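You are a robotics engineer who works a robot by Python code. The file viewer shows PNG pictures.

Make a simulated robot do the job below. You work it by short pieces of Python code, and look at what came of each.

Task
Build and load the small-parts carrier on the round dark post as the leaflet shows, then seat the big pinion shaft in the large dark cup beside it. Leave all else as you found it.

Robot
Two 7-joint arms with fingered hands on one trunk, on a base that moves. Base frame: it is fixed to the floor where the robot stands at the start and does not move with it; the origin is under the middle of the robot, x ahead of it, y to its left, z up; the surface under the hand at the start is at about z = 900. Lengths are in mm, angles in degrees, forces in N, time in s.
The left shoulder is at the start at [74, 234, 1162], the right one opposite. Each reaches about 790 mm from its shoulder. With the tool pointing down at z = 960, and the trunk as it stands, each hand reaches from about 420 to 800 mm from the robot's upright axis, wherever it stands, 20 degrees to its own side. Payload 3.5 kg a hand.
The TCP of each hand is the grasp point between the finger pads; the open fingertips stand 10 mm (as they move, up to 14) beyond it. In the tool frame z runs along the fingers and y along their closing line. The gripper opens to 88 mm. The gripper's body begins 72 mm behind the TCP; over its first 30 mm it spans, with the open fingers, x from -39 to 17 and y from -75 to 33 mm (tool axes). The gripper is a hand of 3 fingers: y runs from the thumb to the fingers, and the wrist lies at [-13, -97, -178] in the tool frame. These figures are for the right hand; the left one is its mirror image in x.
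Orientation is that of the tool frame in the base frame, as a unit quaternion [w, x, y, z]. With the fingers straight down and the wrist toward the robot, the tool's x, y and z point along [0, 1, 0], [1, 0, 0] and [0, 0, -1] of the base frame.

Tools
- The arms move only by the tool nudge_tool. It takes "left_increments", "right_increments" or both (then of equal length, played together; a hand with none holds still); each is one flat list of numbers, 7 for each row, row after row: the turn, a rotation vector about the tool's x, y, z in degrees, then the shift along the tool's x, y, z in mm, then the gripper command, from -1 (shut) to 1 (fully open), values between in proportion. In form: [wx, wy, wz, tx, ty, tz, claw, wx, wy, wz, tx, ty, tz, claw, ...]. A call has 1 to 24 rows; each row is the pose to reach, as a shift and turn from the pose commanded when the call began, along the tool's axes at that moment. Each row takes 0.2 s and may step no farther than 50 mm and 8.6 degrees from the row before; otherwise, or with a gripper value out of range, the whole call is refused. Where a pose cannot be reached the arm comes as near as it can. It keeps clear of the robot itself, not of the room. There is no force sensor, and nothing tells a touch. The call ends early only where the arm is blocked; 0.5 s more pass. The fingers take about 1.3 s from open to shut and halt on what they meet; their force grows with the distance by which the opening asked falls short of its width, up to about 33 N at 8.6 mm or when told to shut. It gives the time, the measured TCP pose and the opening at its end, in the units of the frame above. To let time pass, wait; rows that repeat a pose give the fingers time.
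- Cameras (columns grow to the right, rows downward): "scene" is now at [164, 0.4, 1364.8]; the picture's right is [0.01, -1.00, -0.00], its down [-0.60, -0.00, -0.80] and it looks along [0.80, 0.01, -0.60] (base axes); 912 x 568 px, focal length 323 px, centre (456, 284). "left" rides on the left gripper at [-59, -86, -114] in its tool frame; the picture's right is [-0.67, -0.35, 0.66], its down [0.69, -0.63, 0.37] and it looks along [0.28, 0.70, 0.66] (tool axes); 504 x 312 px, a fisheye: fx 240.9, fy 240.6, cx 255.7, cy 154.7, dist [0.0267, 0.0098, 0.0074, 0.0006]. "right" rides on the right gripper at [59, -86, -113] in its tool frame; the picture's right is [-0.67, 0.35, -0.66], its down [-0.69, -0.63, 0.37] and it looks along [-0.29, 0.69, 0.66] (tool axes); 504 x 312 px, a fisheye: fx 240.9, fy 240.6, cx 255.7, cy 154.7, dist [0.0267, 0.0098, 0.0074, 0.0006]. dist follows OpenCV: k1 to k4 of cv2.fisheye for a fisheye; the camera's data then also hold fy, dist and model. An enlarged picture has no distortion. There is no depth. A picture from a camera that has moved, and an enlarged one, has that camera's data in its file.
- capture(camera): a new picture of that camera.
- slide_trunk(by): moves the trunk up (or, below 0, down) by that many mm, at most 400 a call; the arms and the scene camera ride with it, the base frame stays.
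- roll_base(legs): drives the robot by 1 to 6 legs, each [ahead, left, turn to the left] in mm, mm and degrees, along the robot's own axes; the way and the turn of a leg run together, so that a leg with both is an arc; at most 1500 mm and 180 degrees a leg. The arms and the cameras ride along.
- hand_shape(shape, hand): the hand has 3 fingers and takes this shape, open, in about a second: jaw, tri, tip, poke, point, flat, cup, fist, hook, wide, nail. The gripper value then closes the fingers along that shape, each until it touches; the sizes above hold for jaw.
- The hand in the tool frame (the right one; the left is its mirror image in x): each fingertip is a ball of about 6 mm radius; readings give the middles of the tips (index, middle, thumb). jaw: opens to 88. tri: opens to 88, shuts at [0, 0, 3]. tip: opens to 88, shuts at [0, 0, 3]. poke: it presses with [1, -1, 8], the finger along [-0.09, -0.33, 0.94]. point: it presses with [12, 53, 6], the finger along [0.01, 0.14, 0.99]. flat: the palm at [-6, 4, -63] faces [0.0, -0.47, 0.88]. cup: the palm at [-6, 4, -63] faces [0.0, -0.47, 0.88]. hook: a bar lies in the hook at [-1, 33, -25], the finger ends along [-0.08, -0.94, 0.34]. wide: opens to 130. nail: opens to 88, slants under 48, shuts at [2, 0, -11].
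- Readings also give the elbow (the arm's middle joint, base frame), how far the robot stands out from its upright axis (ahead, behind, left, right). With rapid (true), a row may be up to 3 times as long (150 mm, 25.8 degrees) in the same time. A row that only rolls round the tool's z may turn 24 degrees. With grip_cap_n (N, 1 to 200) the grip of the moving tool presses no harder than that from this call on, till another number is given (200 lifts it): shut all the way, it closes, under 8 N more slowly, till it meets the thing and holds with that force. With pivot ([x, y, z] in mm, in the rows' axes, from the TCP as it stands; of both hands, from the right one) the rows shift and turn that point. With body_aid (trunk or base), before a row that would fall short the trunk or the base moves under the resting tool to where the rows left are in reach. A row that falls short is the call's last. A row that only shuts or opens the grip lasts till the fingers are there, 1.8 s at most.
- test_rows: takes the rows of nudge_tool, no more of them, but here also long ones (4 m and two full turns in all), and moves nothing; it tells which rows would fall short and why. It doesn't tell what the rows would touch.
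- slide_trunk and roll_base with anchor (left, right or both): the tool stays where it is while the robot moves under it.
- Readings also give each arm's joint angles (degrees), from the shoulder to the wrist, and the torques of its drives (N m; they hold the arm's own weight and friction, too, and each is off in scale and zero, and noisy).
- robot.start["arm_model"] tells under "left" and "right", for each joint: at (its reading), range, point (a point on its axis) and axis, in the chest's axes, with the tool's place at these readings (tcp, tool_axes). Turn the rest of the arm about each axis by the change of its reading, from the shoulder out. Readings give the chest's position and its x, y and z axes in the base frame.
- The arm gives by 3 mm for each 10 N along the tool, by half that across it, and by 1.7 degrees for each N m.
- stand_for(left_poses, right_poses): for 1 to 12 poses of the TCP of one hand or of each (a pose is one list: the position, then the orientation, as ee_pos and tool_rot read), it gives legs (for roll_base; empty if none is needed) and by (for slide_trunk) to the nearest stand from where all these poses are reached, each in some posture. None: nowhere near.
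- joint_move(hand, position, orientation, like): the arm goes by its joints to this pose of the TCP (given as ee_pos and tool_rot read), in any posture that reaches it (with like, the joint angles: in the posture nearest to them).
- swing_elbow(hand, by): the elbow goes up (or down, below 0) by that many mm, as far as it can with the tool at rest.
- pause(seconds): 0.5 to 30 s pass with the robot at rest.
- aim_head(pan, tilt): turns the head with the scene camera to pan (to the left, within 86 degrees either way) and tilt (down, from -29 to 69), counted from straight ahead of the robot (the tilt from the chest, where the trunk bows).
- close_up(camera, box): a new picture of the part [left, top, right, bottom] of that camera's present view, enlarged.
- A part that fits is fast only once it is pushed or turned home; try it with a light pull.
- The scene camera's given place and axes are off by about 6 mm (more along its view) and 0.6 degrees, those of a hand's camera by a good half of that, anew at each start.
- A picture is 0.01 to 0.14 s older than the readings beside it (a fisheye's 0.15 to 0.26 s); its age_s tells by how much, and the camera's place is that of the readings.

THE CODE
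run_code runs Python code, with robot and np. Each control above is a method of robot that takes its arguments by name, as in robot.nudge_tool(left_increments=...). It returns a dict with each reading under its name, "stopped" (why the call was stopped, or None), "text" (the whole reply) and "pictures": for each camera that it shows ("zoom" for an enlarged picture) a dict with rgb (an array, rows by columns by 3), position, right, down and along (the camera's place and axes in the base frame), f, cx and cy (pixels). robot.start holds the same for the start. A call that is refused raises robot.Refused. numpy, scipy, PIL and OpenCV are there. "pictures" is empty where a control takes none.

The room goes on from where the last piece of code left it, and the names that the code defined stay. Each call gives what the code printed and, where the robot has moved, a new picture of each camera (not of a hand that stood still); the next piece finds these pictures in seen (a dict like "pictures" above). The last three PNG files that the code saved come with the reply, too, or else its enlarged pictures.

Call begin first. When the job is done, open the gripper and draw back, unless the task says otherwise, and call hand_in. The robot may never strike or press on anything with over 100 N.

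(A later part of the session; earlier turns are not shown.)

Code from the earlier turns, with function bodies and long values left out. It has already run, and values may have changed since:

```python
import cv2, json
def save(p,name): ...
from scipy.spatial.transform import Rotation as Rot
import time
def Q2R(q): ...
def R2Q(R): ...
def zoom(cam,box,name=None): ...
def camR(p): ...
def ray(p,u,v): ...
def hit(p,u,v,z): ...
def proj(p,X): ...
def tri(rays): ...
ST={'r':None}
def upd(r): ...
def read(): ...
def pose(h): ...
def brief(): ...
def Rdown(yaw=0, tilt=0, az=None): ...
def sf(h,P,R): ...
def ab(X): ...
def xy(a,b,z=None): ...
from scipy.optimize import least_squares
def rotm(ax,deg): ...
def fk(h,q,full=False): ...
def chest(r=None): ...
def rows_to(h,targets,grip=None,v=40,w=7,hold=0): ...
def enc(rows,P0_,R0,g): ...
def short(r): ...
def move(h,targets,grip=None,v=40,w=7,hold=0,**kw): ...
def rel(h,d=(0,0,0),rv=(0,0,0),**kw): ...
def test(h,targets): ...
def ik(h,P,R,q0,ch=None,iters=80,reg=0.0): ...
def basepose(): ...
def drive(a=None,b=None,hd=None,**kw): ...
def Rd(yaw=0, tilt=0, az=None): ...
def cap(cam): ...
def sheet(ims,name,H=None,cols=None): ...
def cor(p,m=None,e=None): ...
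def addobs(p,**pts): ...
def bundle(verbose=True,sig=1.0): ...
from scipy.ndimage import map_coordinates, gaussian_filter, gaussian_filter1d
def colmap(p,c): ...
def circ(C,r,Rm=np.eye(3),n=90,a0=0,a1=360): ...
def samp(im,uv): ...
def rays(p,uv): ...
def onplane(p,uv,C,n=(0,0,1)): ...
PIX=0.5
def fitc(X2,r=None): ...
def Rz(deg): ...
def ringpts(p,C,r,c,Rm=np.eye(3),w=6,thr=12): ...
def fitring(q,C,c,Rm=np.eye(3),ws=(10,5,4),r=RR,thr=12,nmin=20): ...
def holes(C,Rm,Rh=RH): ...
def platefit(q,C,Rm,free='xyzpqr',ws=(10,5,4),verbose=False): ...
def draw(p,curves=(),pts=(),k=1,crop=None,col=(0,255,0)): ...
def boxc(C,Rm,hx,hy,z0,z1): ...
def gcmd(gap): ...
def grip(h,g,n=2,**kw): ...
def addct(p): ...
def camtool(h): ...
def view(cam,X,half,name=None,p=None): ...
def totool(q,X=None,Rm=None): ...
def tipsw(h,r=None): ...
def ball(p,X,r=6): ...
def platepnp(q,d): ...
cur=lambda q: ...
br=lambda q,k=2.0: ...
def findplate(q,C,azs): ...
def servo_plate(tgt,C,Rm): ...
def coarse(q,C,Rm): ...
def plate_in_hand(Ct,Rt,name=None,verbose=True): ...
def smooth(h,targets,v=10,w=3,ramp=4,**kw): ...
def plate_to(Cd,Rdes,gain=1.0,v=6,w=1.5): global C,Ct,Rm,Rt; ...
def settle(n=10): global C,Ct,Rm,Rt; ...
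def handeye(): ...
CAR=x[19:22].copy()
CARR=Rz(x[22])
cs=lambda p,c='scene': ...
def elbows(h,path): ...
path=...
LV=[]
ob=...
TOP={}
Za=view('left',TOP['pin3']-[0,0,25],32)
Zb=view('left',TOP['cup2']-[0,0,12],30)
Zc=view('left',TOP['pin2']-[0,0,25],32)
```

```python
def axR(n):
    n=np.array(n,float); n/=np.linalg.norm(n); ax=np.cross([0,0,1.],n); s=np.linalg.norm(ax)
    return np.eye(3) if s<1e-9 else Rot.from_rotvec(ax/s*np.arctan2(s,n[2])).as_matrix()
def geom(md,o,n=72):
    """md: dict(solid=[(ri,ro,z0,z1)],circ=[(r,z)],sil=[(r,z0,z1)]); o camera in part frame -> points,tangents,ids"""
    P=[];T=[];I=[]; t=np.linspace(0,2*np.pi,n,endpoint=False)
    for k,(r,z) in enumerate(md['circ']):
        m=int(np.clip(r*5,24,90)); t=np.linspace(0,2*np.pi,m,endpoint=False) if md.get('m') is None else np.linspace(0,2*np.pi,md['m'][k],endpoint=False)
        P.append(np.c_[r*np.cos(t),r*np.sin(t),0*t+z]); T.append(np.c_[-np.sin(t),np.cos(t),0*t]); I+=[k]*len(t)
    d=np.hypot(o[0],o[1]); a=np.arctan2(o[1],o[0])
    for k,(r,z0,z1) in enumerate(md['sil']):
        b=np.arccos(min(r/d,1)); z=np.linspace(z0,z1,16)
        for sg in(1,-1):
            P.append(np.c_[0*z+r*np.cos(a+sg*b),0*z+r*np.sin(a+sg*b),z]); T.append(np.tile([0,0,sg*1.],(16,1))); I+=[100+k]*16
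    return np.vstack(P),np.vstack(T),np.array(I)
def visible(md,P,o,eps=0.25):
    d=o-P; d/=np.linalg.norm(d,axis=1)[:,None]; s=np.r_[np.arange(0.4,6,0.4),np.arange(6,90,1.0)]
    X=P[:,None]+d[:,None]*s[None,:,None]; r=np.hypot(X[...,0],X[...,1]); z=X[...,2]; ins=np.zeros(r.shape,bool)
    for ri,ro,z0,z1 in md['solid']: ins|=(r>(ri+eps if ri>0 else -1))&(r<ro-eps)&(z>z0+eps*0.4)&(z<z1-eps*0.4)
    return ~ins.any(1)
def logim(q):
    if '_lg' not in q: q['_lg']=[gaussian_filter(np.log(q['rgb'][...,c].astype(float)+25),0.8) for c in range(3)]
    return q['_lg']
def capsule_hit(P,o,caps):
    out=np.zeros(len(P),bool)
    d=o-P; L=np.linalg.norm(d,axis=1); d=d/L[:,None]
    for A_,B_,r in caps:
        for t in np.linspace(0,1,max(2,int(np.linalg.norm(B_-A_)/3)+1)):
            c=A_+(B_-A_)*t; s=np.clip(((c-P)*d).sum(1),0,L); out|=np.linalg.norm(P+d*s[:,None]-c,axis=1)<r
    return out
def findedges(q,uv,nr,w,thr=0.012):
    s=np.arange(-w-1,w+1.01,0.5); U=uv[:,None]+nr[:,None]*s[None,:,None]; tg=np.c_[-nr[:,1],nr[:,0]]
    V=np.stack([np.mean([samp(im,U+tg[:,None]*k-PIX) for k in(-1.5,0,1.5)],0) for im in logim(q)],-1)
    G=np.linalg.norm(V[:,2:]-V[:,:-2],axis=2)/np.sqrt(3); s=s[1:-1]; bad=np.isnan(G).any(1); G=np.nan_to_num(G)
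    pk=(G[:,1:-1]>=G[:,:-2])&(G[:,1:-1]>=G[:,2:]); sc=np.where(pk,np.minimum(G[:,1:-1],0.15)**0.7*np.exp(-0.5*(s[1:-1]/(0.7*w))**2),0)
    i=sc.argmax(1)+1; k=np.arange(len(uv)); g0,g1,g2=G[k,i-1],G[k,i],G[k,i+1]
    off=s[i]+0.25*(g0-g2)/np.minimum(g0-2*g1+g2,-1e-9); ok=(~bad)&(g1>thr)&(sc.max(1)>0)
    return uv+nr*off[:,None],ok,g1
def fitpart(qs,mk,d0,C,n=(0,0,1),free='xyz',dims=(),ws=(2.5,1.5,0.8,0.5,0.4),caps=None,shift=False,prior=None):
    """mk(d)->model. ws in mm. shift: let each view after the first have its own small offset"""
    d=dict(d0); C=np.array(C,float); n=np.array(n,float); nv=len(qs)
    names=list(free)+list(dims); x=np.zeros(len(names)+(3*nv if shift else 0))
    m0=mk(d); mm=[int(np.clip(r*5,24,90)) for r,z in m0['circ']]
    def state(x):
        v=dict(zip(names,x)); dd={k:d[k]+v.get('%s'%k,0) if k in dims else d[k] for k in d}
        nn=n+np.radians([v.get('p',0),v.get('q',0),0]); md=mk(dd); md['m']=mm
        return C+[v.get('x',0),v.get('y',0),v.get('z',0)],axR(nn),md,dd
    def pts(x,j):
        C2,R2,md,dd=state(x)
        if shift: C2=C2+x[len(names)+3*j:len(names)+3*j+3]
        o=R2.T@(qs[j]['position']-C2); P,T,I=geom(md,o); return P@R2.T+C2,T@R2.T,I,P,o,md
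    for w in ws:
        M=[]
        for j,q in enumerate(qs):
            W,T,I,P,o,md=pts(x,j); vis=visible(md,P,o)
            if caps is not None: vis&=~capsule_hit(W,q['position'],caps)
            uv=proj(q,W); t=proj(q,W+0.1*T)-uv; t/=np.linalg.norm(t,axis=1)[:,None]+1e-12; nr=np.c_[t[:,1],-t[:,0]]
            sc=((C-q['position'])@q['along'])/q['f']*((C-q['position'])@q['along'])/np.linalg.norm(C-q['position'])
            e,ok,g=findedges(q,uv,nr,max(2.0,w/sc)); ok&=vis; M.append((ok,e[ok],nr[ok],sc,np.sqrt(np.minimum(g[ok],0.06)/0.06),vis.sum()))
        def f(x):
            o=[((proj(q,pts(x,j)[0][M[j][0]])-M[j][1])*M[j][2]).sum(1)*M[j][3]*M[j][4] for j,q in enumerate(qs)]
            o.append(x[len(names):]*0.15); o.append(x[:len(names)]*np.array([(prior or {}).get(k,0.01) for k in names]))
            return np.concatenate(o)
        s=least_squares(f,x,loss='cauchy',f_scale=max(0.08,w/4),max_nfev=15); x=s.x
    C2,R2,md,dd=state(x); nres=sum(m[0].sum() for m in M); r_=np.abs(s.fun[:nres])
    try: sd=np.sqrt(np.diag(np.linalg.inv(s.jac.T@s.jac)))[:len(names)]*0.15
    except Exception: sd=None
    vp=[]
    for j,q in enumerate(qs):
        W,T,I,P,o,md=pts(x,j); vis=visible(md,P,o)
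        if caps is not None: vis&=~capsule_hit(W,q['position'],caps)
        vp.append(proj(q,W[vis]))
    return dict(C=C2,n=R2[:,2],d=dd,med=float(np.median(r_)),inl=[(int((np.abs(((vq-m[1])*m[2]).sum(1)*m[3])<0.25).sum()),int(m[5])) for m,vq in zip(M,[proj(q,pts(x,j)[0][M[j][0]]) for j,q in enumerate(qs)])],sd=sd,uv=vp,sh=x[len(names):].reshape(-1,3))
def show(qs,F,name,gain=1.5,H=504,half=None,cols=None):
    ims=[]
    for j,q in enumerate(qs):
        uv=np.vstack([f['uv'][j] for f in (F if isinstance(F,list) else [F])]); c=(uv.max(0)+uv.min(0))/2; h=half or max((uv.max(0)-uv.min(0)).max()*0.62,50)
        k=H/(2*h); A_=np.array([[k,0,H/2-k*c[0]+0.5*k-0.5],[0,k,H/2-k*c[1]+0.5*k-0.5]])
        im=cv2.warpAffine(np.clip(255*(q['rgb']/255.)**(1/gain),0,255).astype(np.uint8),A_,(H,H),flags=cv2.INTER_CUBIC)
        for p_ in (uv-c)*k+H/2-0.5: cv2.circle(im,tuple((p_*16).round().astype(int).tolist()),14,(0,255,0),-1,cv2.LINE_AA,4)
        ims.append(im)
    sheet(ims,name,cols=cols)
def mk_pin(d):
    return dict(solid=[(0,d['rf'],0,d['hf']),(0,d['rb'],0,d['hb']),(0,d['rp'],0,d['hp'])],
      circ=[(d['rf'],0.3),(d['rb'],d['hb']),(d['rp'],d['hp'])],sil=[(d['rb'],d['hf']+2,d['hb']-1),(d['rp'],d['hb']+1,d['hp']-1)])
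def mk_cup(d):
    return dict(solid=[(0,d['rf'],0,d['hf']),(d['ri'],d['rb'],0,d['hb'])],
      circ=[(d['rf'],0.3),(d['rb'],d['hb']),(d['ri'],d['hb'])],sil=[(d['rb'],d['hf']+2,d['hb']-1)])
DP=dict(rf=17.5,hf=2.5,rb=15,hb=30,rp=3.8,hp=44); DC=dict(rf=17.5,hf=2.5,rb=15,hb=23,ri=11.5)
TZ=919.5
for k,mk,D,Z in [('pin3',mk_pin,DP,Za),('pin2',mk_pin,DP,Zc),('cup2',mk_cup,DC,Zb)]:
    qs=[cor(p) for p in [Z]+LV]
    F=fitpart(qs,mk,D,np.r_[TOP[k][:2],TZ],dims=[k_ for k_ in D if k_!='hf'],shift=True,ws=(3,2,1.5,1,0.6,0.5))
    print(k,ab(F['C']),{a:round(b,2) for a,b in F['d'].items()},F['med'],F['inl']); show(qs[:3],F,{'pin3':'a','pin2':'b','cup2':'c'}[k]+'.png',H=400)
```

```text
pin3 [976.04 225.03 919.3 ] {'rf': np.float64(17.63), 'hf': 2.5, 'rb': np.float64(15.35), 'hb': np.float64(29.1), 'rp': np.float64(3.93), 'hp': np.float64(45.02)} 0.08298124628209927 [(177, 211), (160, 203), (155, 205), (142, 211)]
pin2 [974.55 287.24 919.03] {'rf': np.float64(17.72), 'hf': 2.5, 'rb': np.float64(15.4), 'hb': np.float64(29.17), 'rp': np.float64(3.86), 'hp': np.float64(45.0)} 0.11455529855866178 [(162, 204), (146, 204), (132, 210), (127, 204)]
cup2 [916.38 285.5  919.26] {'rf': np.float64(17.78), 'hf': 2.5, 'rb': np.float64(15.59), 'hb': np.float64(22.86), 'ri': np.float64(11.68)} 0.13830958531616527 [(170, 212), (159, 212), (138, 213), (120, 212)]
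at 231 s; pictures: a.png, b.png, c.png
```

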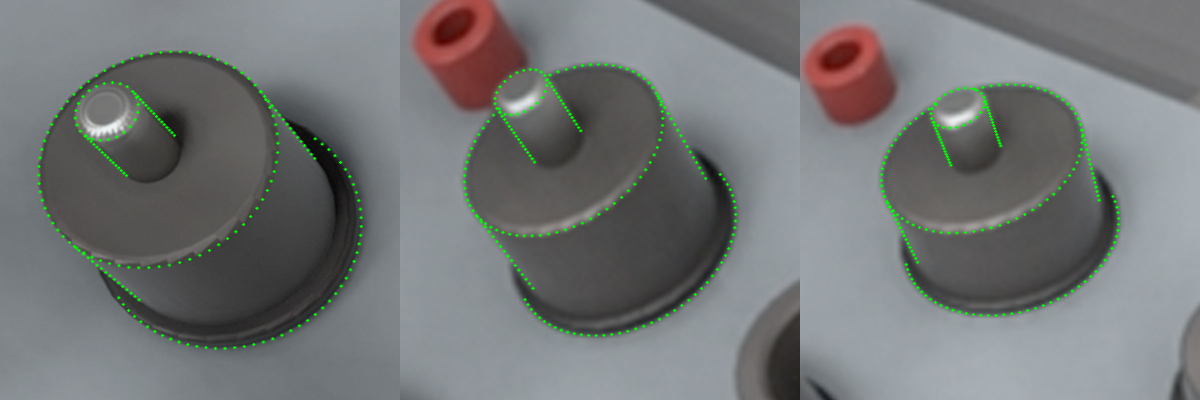

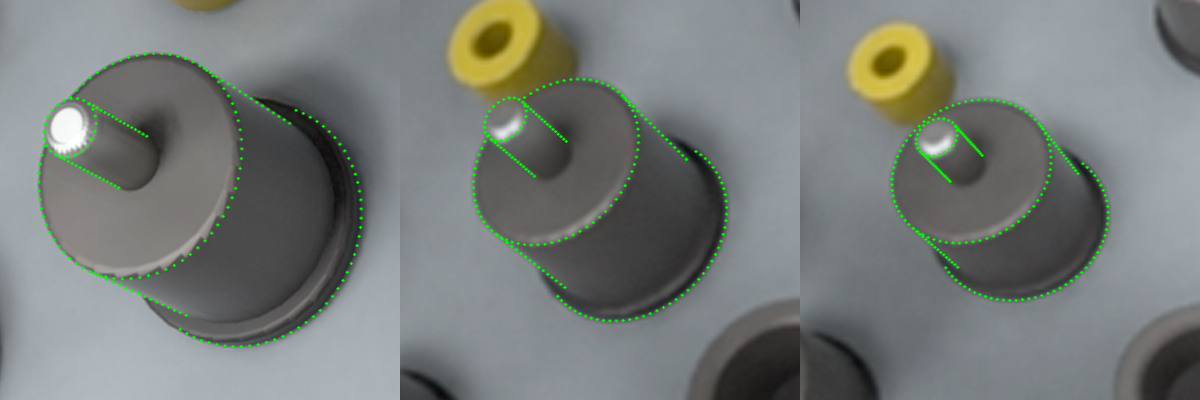

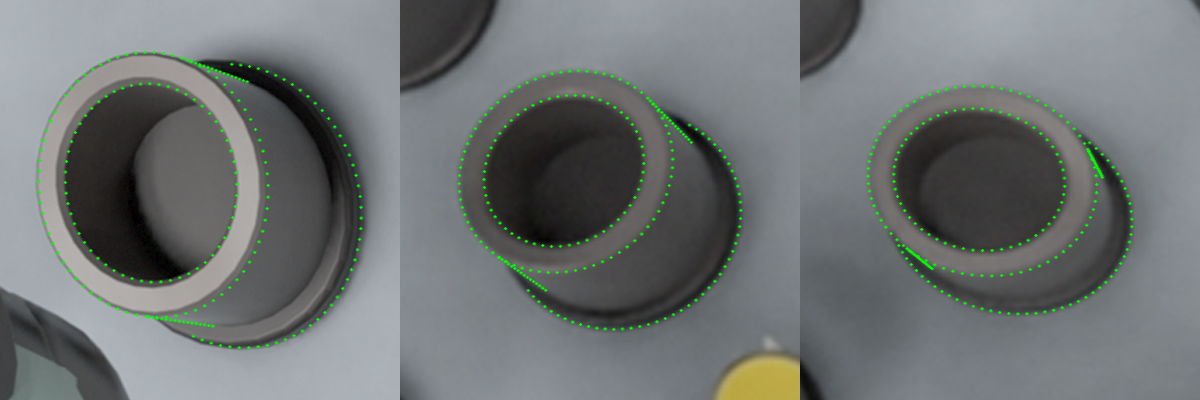

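```python
DP=dict(rf=17.7,hf=2.5,rb=15.38,hb=29.15,rp=3.9,hp=45.0); DC=dict(rf=17.7,hf=2.5,rb=15.4,hb=23.2,ri=11.7); TZ=919.2
drive(72,None,None); read()
def locate(mk,D,C0,half=32,name=None,n=(0,0,1),free='xyz',ws=(3,2,1.2,0.7,0.5),zc=20,caps=None):
    q=cor(view('left',np.array(C0)+[0,0,zc],half))
    F=fitpart([q],mk,D,C0,n,free=free,ws=ws,caps=caps)
    if name: show([q],F,name)
    F['q']=q; F['t'],Rw=totool(q,F['C']); F['nt']=Rw@F['n']
    print('part',ab(F['C']),'n',np.degrees(ab(F['n'])[:2]),'in tool',F['t'],'med %.2f'%F['med'],F['inl'])
    return F
C0=np.r_[TOP['pin3'][:2],TZ]; Rg=Rd(-8); tgt=np.array([1.3,-0.5,23.0])
G=C0-Rg@tgt
print(test('left',[(G+[0,0,70],Rg),(G,Rg)]).split('\n')[0])
move('left',[(G+[0,0,80],Rg),(G+[0,0,40],Rg)],grip=gcmd(42),v=20,hold=1); read()
F=locate(mk_pin,DP,C0,name='a.png',free='xy')
```

```text
drive [] now a,b [ 63.92 399.35] -104.9 t 231.9
every row is in reach
part [976.66 224.47 919.2 ] n [0. 0.] in tool [-0.14  0.53 63.73] med 0.09 [(172, 205)]
at 235 s; pictures: scene, right, left, a.png
```

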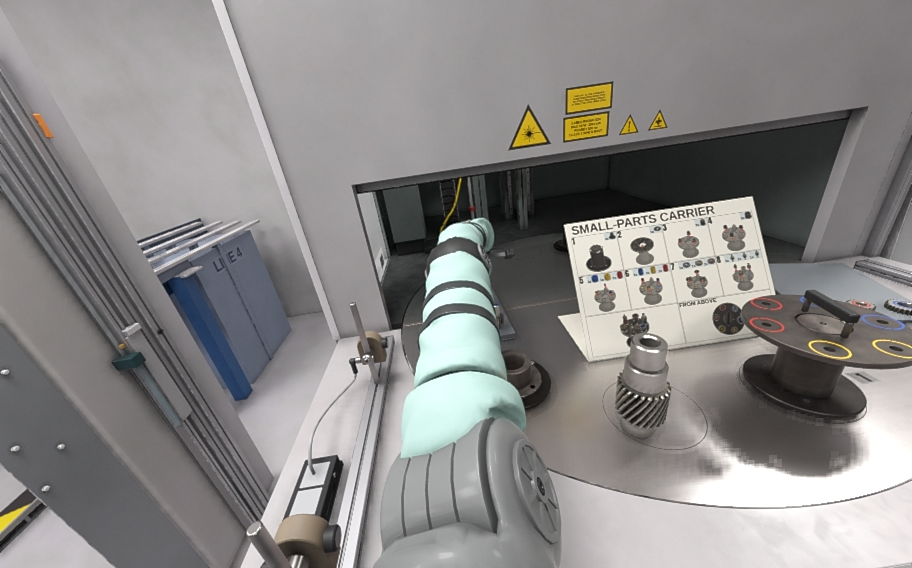

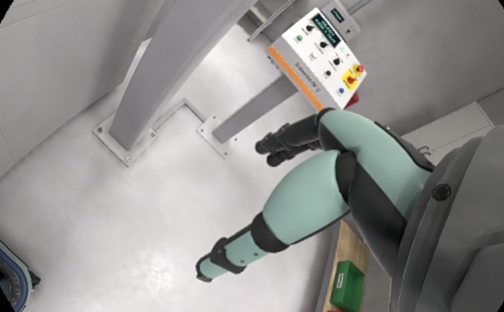

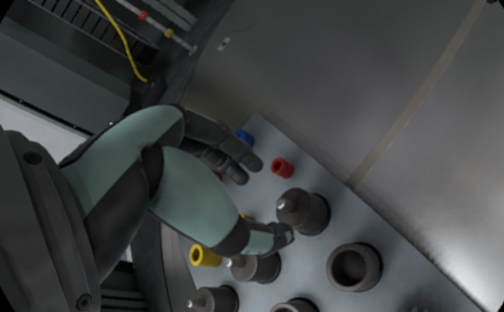

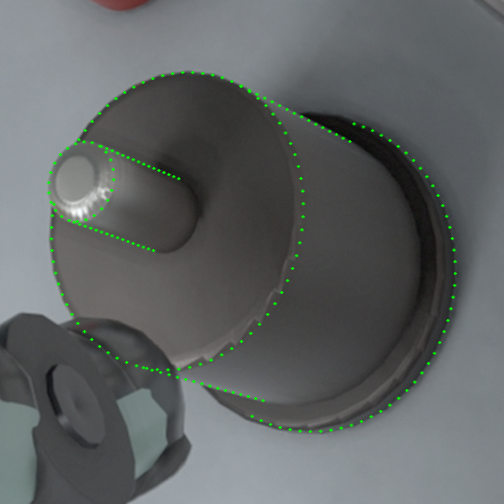

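```python
def fingercaps(q=None,h='left',rad=8.5):
    r=ST['r']; T=np.array(r[h+'_fingertips']); P,R=pose(h); caps=[]
    if q is not None and q['cam']==h:
        t0,Rw=totool(q,P); R=Rw.T; P=P-R@t0
    W=lambda v:P+R@np.array(v,float)
    for k,t in enumerate(T):
        kn=np.array([0,-47,-48.]) if k==2 else np.array([t[0]*1.5,52,-55.]); u=(kn-t)/np.linalg.norm(kn-t)
        caps+=[(W(t),W(t+u*14),rad-1),(W(t+u*14),W(kn),rad+1)]
        if k==2: caps.append((W(kn),W((0,-40,-85)),17))
    return caps
def locate(mk,D,C0,half=32,name=None,n=(0,0,1),free='xyz',ws=(3,2,1.2,0.7,0.5),zc=20,mask=True,prior=None):
    q=cor(view('left',np.array(C0)+np.array(n)*zc,half))
    F=fitpart([q],mk,D,C0,n,free=free,ws=ws,caps=fingercaps(q) if mask else None,prior=prior)
    if name: show([q],F,name)
    F['q']=q; F['t'],Rw=totool(q,F['C']); F['nt']=Rw@F['n']
    print('part',ab(F['C']),'n',np.degrees(ab(F['n'])[:2]),'in tool',F['t'],np.degrees(F['nt'][:2]),'med %.2f'%F['med'],F['inl'])
    return F
P,R=pose('left'); e=R@(F['t']-tgt)
move('left',[(P+[e[0],e[1],0],R),(P+e,R)],v=8,hold=1); read()
F1=locate(mk_pin,DP,F['C'])
print(ST['r']['left_joint torques'])
grip('left',-1,n=3,grip_cap_n=8); r=read(); print(r['left_finger_gap'],r['left_fingertips'],r['left_joint torques'])
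F2=locate(mk_pin,DP,F1['C'],free='xyzpq')
show([F1['q']],F1,'a.png'); show([F2['q']],F2,'b.png')
```

```text
part [976.49 223.91 919.18] n [0. 0.] in tool [ 1.3  -0.68 23.53] [ 0.06 -0.  ] med 0.07 [(143, 162)]
[2.06, 11.89, 1.08, -3.08, 0.06, 0.23, 0.07]
23.7 [[-5.5, 17.2, 4.2], [9.5, 17.4, 3.5], [-0.2, -19.7, 3.0]] [1.7, 11.95, 0.97, -2.81, 0.09, 0.19, 0.05]
part [976.29 223.84 919.41] n [0. 0.] in tool [ 1.17 -0.72 23.6 ] [ 0.05 -0.01] med 0.06 [(130, 157)]
at 239 s; pictures: scene, left, a.png, b.png
```

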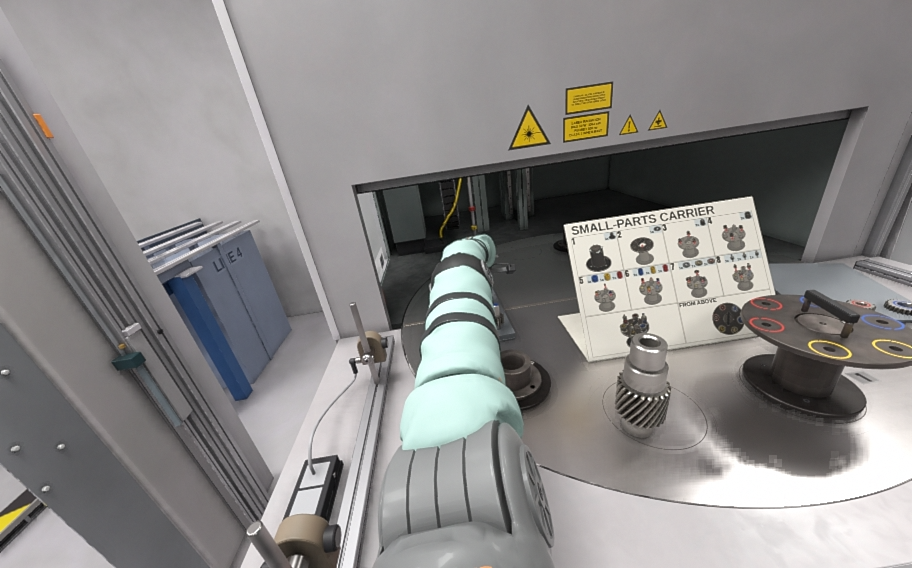

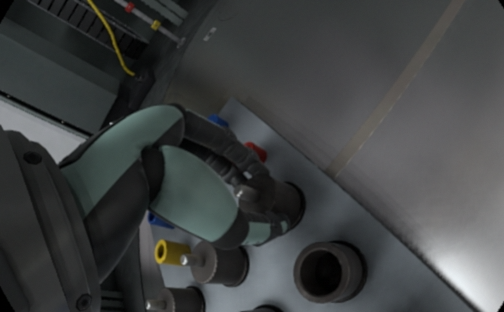

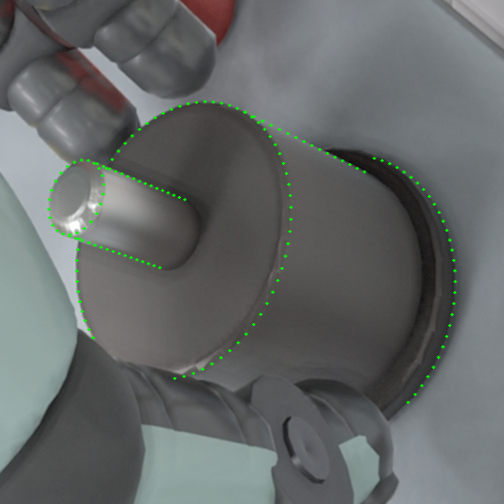

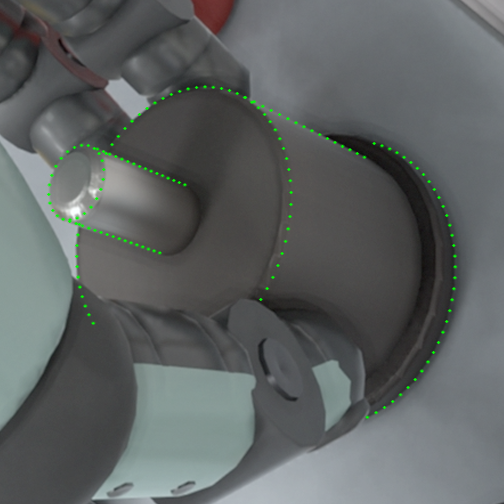

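```python
def track(mk,D,F,name=None,free='xyzpq',ws=(3,2,1.2,0.7,0.5),**kw):
    P,R=pose('left'); return locate(mk,D,P+R@F['t'],n=R@F['nt'],free=free,name=name,ws=ws,**kw)
F=F2
for dz in (3,5,8,15):
    rel('left',(0,0,dz),v=3,hold=1); r=read(); F=track(mk_pin,DP,F,'a.png'); print(r['left_finger_gap'],r['left_fingertips'],r['left_joint torques'])
    if abs(F['t'][2]-F2['t'][2])>2.5: break
```

```text
part [980.4  225.23 917.39] n [-1.09  0.11] in tool [ 3.52  3.85 27.05] [-0.02 -1.01] med 0.12 [(103, 141)]
24.5 [[-4.9, 17.1, 2.7], [9.5, 17.4, 3.5], [-0.8, -20.0, 1.7]] [1.76, 12.56, 1.08, -3.02, 0.05, 0.29, 0.05]
at 241 s; pictures: scene, a.png
```

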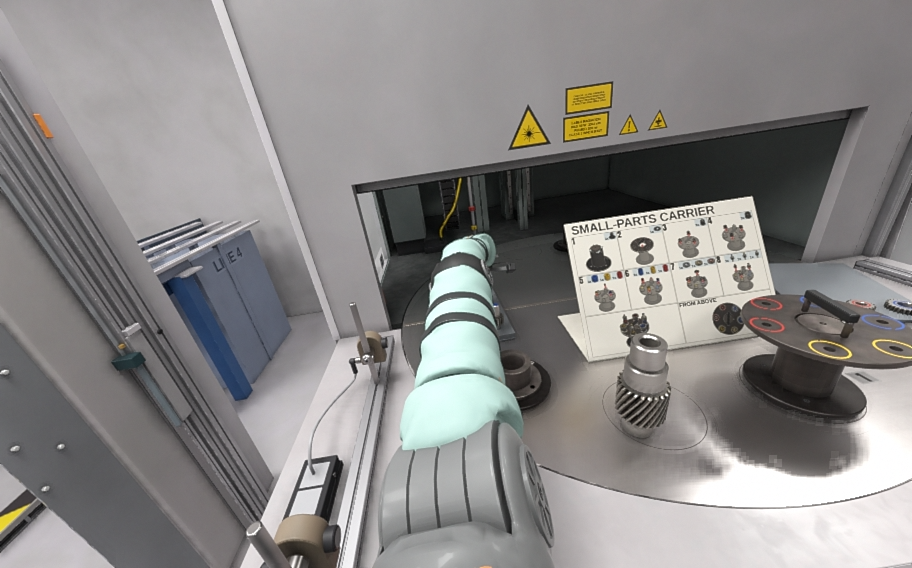

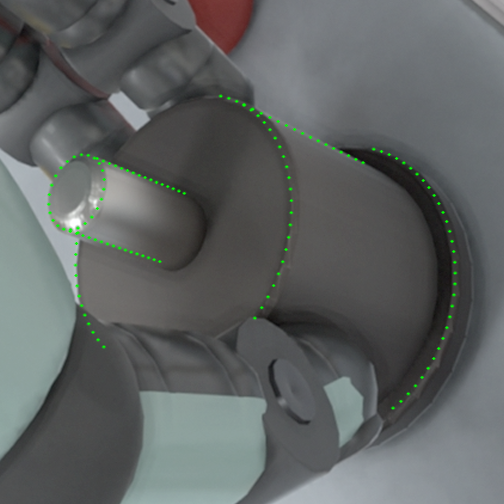

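```python
def escore(qs,F):
    s=0
    for q,uv in zip(qs,F['uv']):
        if '_gm' not in q:
            q['_gm']=np.sqrt(sum(np.gradient(im)[0]**2+np.gradient(im)[1]**2 for im in logim(q))/3)
        s+=np.nanmean(np.minimum(samp(q['_gm'],uv-PIX),0.10)**0.7)
    return s/len(qs)
def fitms(qs,mk,D,C0,n,free,caps,starts=None,prior=None):
    out=[]
    for dz,ws in starts or [(0,(0.9,0.6,0.4)),(0,(2.5,1.5,0.9,0.6,0.4)),(-2,(1.5,0.9,0.6,0.4)),(-4,(1.5,0.9,0.6,0.4)),(2,(1.5,0.9,0.6,0.4))]:
        try: F=fitpart(qs,mk,D,np.array(C0)+[0,0,dz],n,free=free,ws=ws,caps=caps,prior=prior)
        except Exception as e: continue
        F['sc']=escore(qs,F); out.append(F)
        if F['inl'][0][0]>0.8*F['inl'][0][1] and F['med']<0.09 and len(out)>1: break
    return max(out,key=lambda F:F['sc'])
def locate(mk,D,C0,half=32,name=None,n=(0,0,1),free='xyz',zc=20,mask=True,prior=None,starts=None,quiet=False):
    q=cor(view('left',np.array(C0)+np.array(n)*zc,half))
    F=fitms([q],mk,D,C0,n,free,fingercaps(q) if mask else None,starts,prior)
    if name: show([q],F,name)
    F['q']=q; F['t'],Rw=totool(q,F['C']); F['nt']=Rw@F['n']
    if not quiet: print('part',ab(F['C']),'n',np.degrees(ab(F['n'])[:2]),'in tool',F['t'],np.degrees(F['nt'][:2]),'med %.2f sc %.3f'%(F['med'],F['sc']),F['inl'])
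    return F
def track(mk,D,F,name=None,free='xyzpq',**kw):
    P,R=pose('left'); return locate(mk,D,P+R@F['t'],n=R@F['nt'],free=free,name=name,**kw)
t0=time.time(); F=track(mk_pin,DP,F2,'b.png'); print(time.time()-t0)
for dz in (5,8,15):
    if abs(F['t'][2]-F2['t'][2])>2.5: break
    rel('left',(0,0,dz),v=3,hold=1); r=read(); F=track(mk_pin,DP,F,'a.png'); print(r['left_finger_gap'],r['left_fingertips'],r['left_joint torques'])
```

```text
part [975.55 223.89 920.89] n [ 0.34 -0.47] in tool [ 1.51 -0.76 23.56] [-0.39  0.48] med 0.05 sc 0.141 [(138, 153)]
3.097959041595459
part [977.38 224.39 927.28] n [ 0.35 -0.57] in tool [ 1.57 -0.7  23.59] [-0.42  0.53] med 0.06 sc 0.144 [(140, 151)]
24.0 [[-4.9, 17.1, 2.7], [8.5, 16.3, 3.2], [0.3, -19.9, 2.0]] [1.6, 12.44, 1.17, -3.24, 0.04, 0.26, 0.06]
part [978.7  226.12 931.49] n [ 0.55 -1.61] in tool [ 2.93  2.67 26.47] [-1.46  0.9 ] med 0.10 sc 0.106 [(89, 150)]
23.9 [[-4.9, 17.1, 2.7], [8.5, 16.3, 3.2], [0.3, -19.9, 2.0]] [1.41, 12.62, 1.21, -3.07, 0.06, 0.26, 0.06]
at 243 s; pictures: scene, left, b.png, a.png
```

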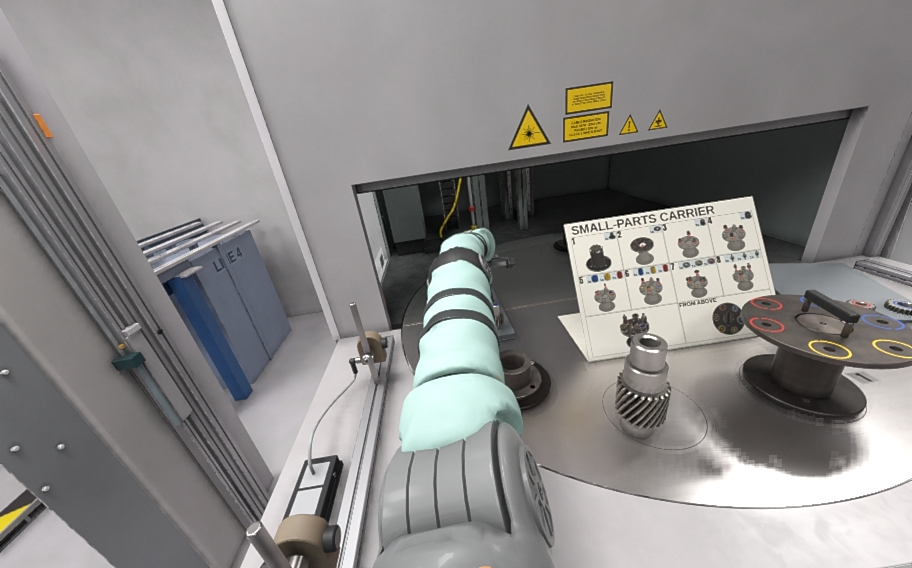

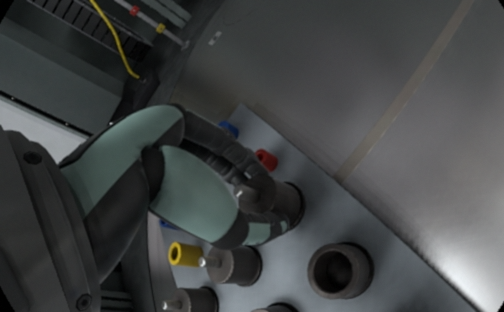

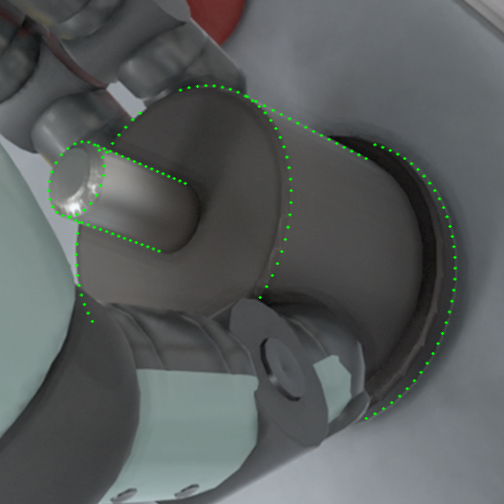

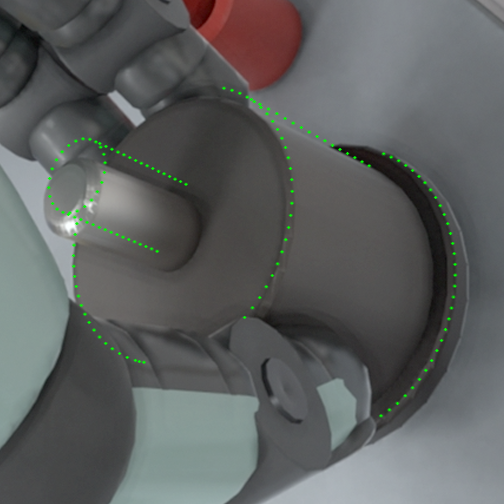

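```python
def fromtool(q,t,nt=None):
    t0,Rw=totool(q,q['position']); X=q['position']+Rw.T@(np.array(t)-t0)
    return X if nt is None else (X,Rw.T@nt)
def track(mk,D,F,name=None,free='xyzpq',half=32,zc=20,prior=None,starts=None,quiet=False):
    P,R=pose('left'); q=cor(view('left',P+R@(F['t']+F['nt']*zc),half)); C0,n=fromtool(q,F['t'],F['nt'])
    F=fitms([q],mk,D,C0,n,free,fingercaps(q),starts,prior)
    if name: show([q],F,name)
    F['q']=q; F['t'],Rw=totool(q,F['C']); F['nt']=Rw@F['n']
    if not quiet: print('part',ab(F['C']),'n',np.degrees(ab(F['n'])[:2]),'in tool',F['t'],np.degrees(F['nt'][:2]),'med %.2f sc %.3f'%(F['med'],F['sc']),F['inl'],'gap',ST['r']['left_finger_gap'])
    return F
F=track(mk_pin,DP,F2)
move('left',[(xy(*ab(pose('left')[0])[:2],1000),None),(xy(950,222,1035),None),(xy(850,200,1070),Rd(-10)),(xy(720,130,1100),Rd(-10)),(xy(650,70,1130),Rd(-10))],v=15,hold=1); read()
F=track(mk_pin,DP,F,'a.png'); print(ST['r']['left_joint angles'])
qb=cor(view('scene',F['C']+[0,0,15],30,'b.png'))
```

```text
part [975.03 225.11 934.27] n [ 0.01 -0.05] in tool [ 1.42 -0.84 23.69] [-0.    0.14] med 0.05 sc 0.145 [(141, 154)] gap 23.9
part [ 646.59   71.49 1105.35] n [ 0.36 -0.46] in tool [ 1.34 -0.76 23.7 ] [-0.28  0.52] med 0.06 sc 0.148 [(141, 157)] gap 23.9
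[48.9, 135.2, -44.4, 112.4, 117.1, -93.9, 116.7]
at 251 s; pictures: scene, left, a.png, b.png
```

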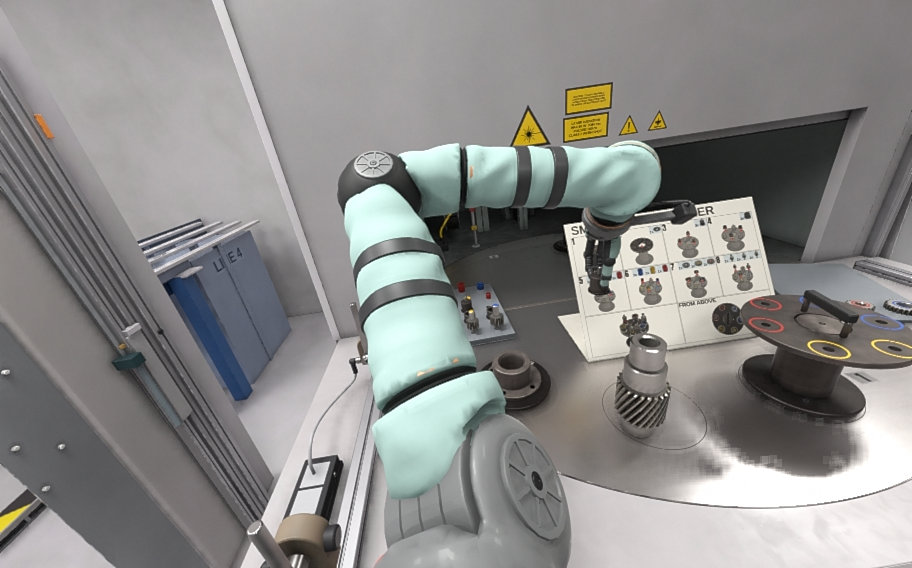

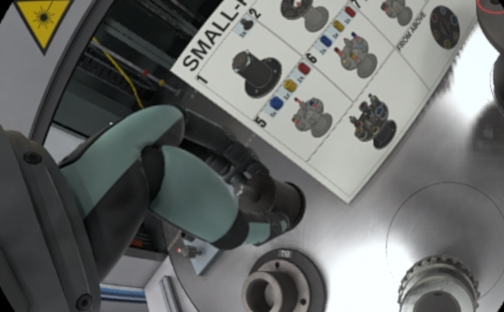

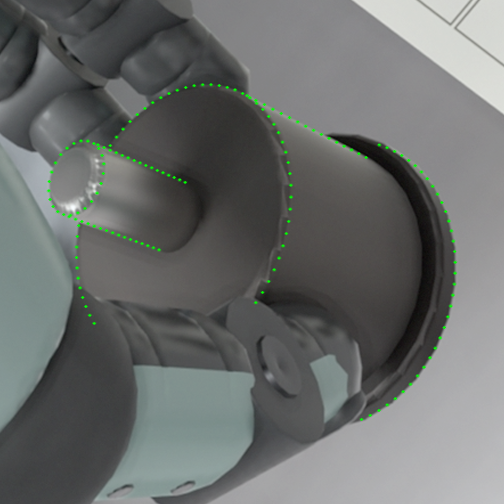

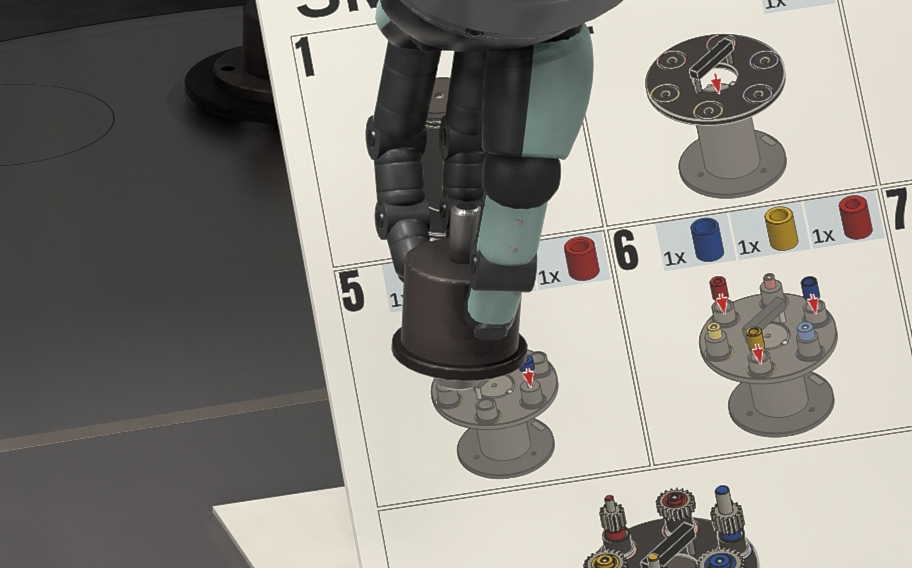

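```python
def retarget(q,C,Rm):
    """return function mapping a picture with q's pose into the frame where the plate is at CAR,CARR"""
    dR=CARR@Rm.T
    def f(z):
        z=dict(z); Rc=dR@camR(q); z['position']=CAR+dR@(q['position']-C); z['right'],z['down'],z['along']=Rc.T; return z
    return f
def anchored(cam,X,half,verbose=False):
    p=cap(cam)
    if cam=='scene':
        q=cor(view(cam,CAR+[0,0,10],80,p=p)); C,Rm,g=platefit(q,CAR,CARR,verbose=verbose); return retarget(q,C,Rm)(q)
    qw=cor(view(cam,CAR,115,p=p)); q=cor(view(cam,X,half,p=p))
    C,Rm,g=platefit(qw,CAR,CARR,verbose=verbose); z=retarget(qw,C,Rm)(q); z['wide']=qw; return z
HOLE=holes(CAR,CARR)
def measure(mk,D,F,T,name='a.png',zc=20,half=32,free='xyzpq',scene=True,starts=None,verbose=True):
    P,R=pose('left'); X=P+R@(F['t']+F['nt']*zc)
    ql=anchored('left',X,half,verbose); C0,n=fromtool(ql,F['t'],F['nt']); caps=fingercaps(ql)
    F1=fitms([ql],mk,D,C0,n,free,caps,starts); qs=[ql]; G=F1
    if scene:
        qs.append(anchored('scene',X,half,verbose)); G=fitpart(qs,mk,D,F1['C'],F1['n'],free=free,ws=(1.0,0.7,0.5),caps=caps)
        print(' hand only: off',ab(F1['C']-T),'n',np.degrees(ab(F1['n'])[:2]),F1['inl'])
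    G['q']=ql; G['qs']=qs; G['t'],Rw=totool(ql,G['C']); G['nt']=Rw@G['n']
    print(' off',ab(G['C']-T),'n',np.degrees(ab(G['n'])[:2]),'in tool',G['t'],np.degrees(G['nt'][:2]),'med %.2f'%G['med'],G['inl'],'gap',ST['r']['left_finger_gap'])
    if name: show(qs,G,name)
    return G
drive(55,150,-105); robot.aim_head(pan=50,tilt=32); read()
T=HOLE[0]; Rg=Rd(-14); G=T+[0,0,22]-Rg@F['t']
path=[(np.r_[G[:2],1130],Rg),(G,Rg)]; print(test('left',path).split('\n')[0])
move('left',path,v=20,hold=1); read()
F=measure(mk_pin,DP,F,T); save(F['qs'][1],'b.png')
```

```text
drive [] now a,b [ 58.05 152.73] -105.4 t 253.4
every row is in reach
left [(0, 57), (3, 90), (5, 56)] C [ 556.12 -248.37 1033.58] az -104.16 n [-0.04  0.  ] e 0.022
scene [(0, 86), (1, 62), (2, 90), (3, 90), (4, 90), (5, 90)] C [ 555.87 -248.76 1033.71] az -104.13 n [ 0. -0.] e 0.018
 hand only: off [ 0.05 -0.26 22.72] n [1.02 1.21] [(138, 158)]
 off [ 0.77 -0.06 22.05] n [1.13 1.33] in tool [ 1.09 -0.49 24.3 ] [1.53 0.9 ] med 0.11 [(112, 152), (119, 158)] gap 23.9
at 259 s; pictures: scene, right, left, a.png, b.png
```

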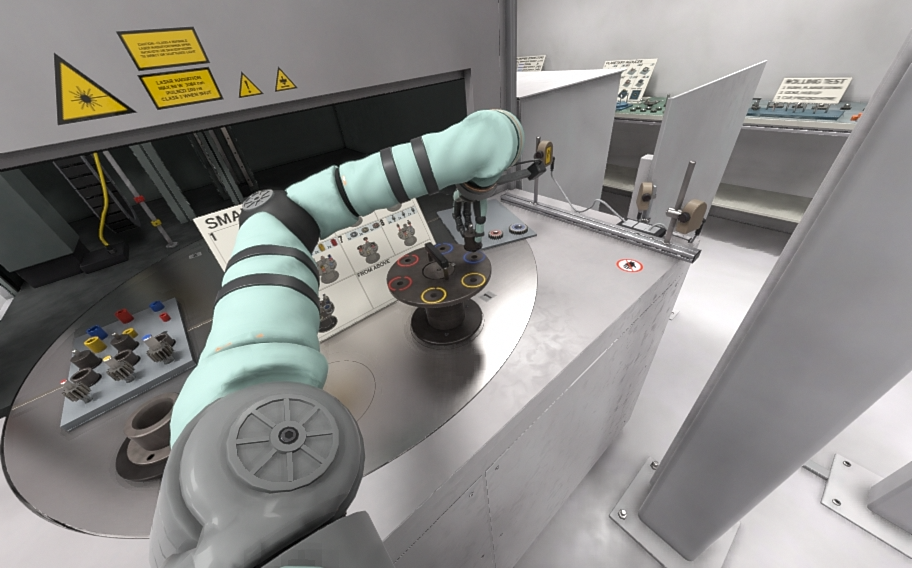

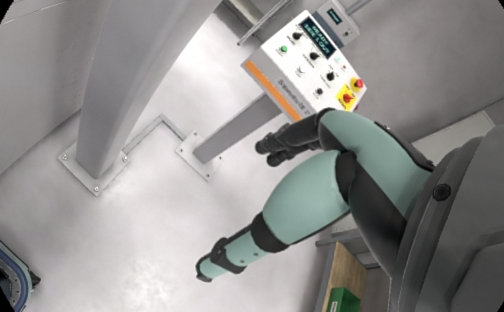

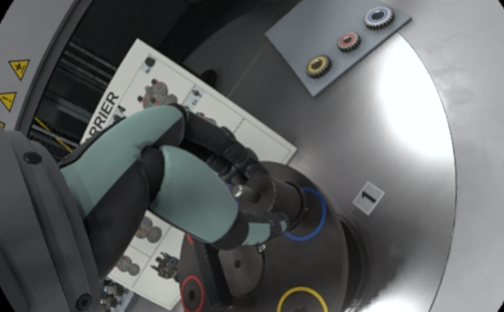

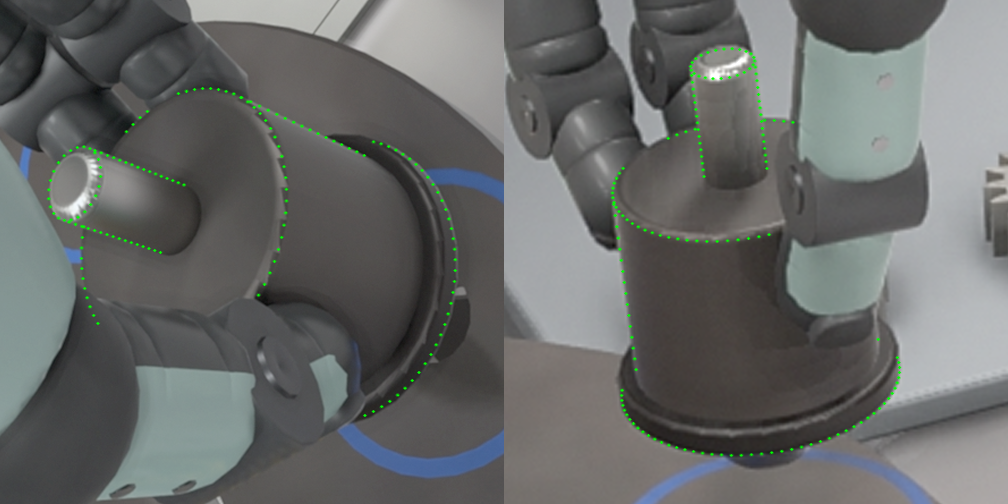

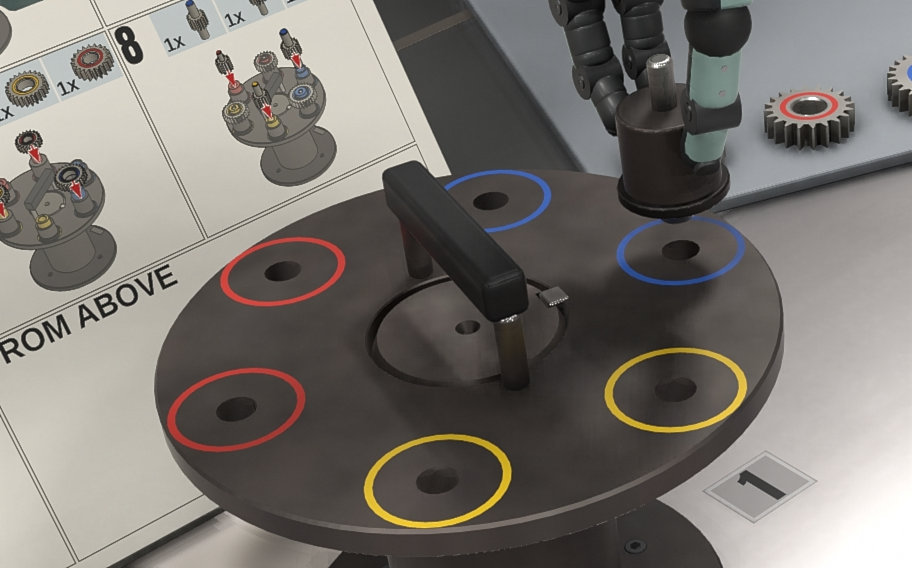

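```python
def align(F,T,h,tiltfix=True,v=3,hold=1):
    P,R=pose('left'); n=F['n']; dR=axR(n).T if tiltfix else np.eye(3)
    C=P+R@F['t']; goal=C+(T+[0,0,h]-F['C'])
    return move('left',(goal+dR@(P-C),dR@R),v=v,w=1,hold=hold)
align(F,T,13); read()
F=measure(mk_pin,DP,F,T)
```

```text
left [(0, 51), (3, 77), (5, 56)] C [ 556.65 -247.52 1033.97] az -104.10 n [-0.02  0.01] e 0.026
scene [(0, 65), (1, 62), (2, 90), (3, 90), (4, 90), (5, 90)] C [ 555.9  -248.8  1033.76] az -104.13 n [0. 0.] e 0.020
 hand only: off [-1.4  -1.27 13.49] n [0.89 0.15] [(128, 157)]
 off [-0.63 -1.09 12.78] n [0.03 0.01] in tool [ 0.92 -0.75 24.19] [1.59 0.78] med 0.10 [(138, 155), (121, 160)] gap 23.9
at 261 s; pictures: scene, left, a.png
```

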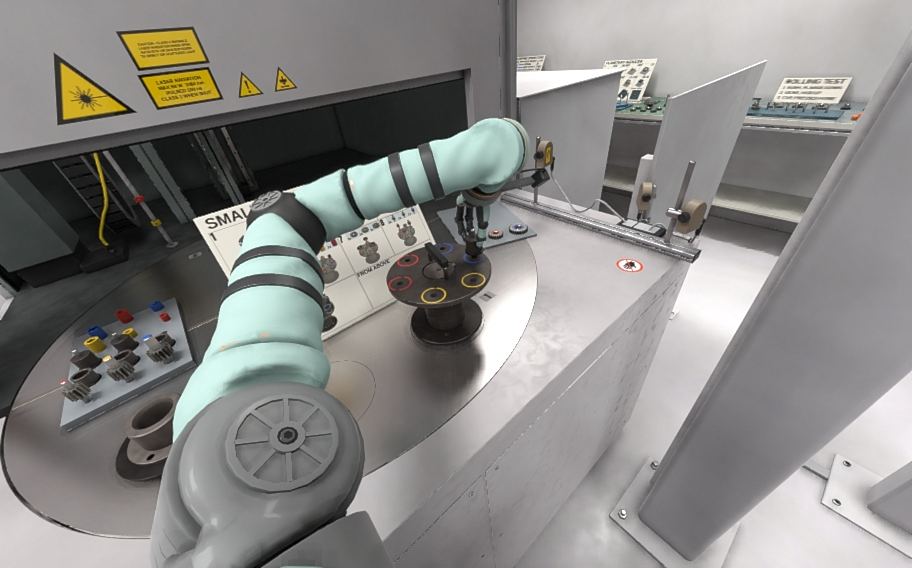

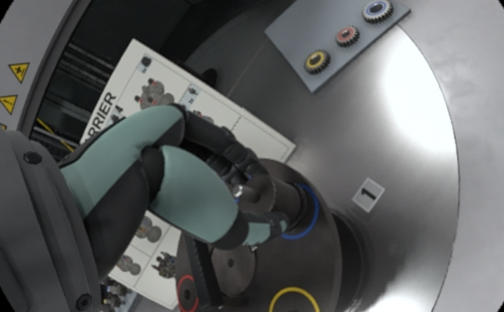

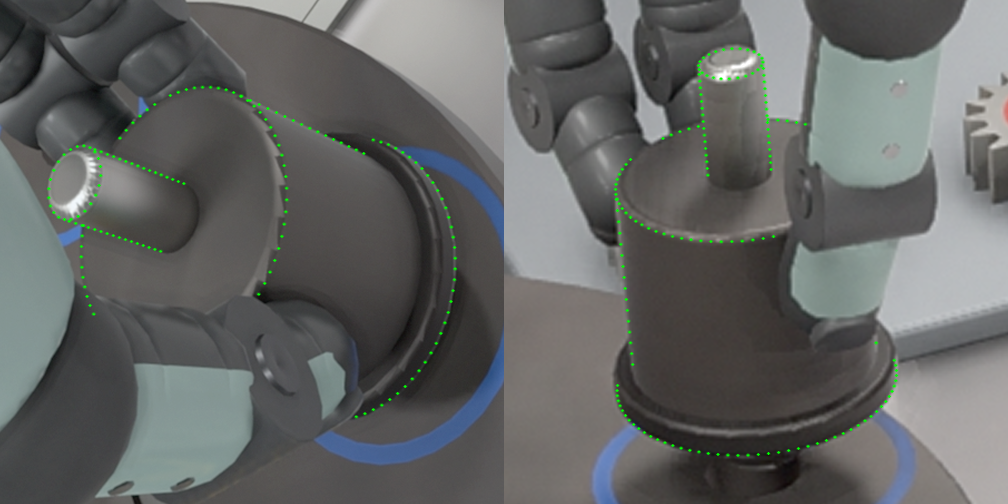

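```python
for i in range(4):
    align(F,T,12,tiltfix=False); read(); F=measure(mk_pin,DP,F,T,verbose=False)
    if np.linalg.norm((F['C']-T)[:2])<0.4: break
align(F,T,6,tiltfix=False,v=1.5); read(); F=measure(mk_pin,DP,F,T,verbose=False); print(ST['r']['left_joint torques'])
```

```text
hand only: off [-0.1  -0.35 12.45] n [-0.01 -0.13] [(135, 158)]
 off [ 0.52 -0.23 11.84] n [-0.11  0.04] in tool [ 0.96 -0.65 24.18] [1.58 0.65] med 0.09 [(136, 155), (128, 160)] gap 23.9
 hand only: off [-0.57  0.83 12.92] n [ 0.84 -0.61] [(132, 156)]
 off [ 0.16  1.   12.38] n [-0.15 -0.79] in tool [ 1.14 -0.92 23.92] [0.77 0.78] med 0.10 [(141, 156), (129, 164)] gap 24.6
 hand only: off [-0.96  0.17 13.09] n [ 0.04 -0.92] [(138, 156)]
 off [-0.11  0.36 12.39] n [-0.22 -0.78] in tool [ 1.22 -0.81 23.97] [0.75 0.7 ] med 0.09 [(125, 156), (130, 164)] gap 24.6
 hand only: off [-1.17 -0.48  6.89] n [-0.11 -0.78] [(128, 156)]
 off [-0.36 -0.28  6.31] n [-1.13 -1.03] in tool [ 1.35 -0.49 23.9 ] [ 0.31 -0.06] med 0.10 [(138, 156), (127, 164)] gap 24.7
[9.16, 5.09, 4.65, 0.03, -0.08, -0.12, 0.06]
at 266 s; pictures: scene, left, a.png
```

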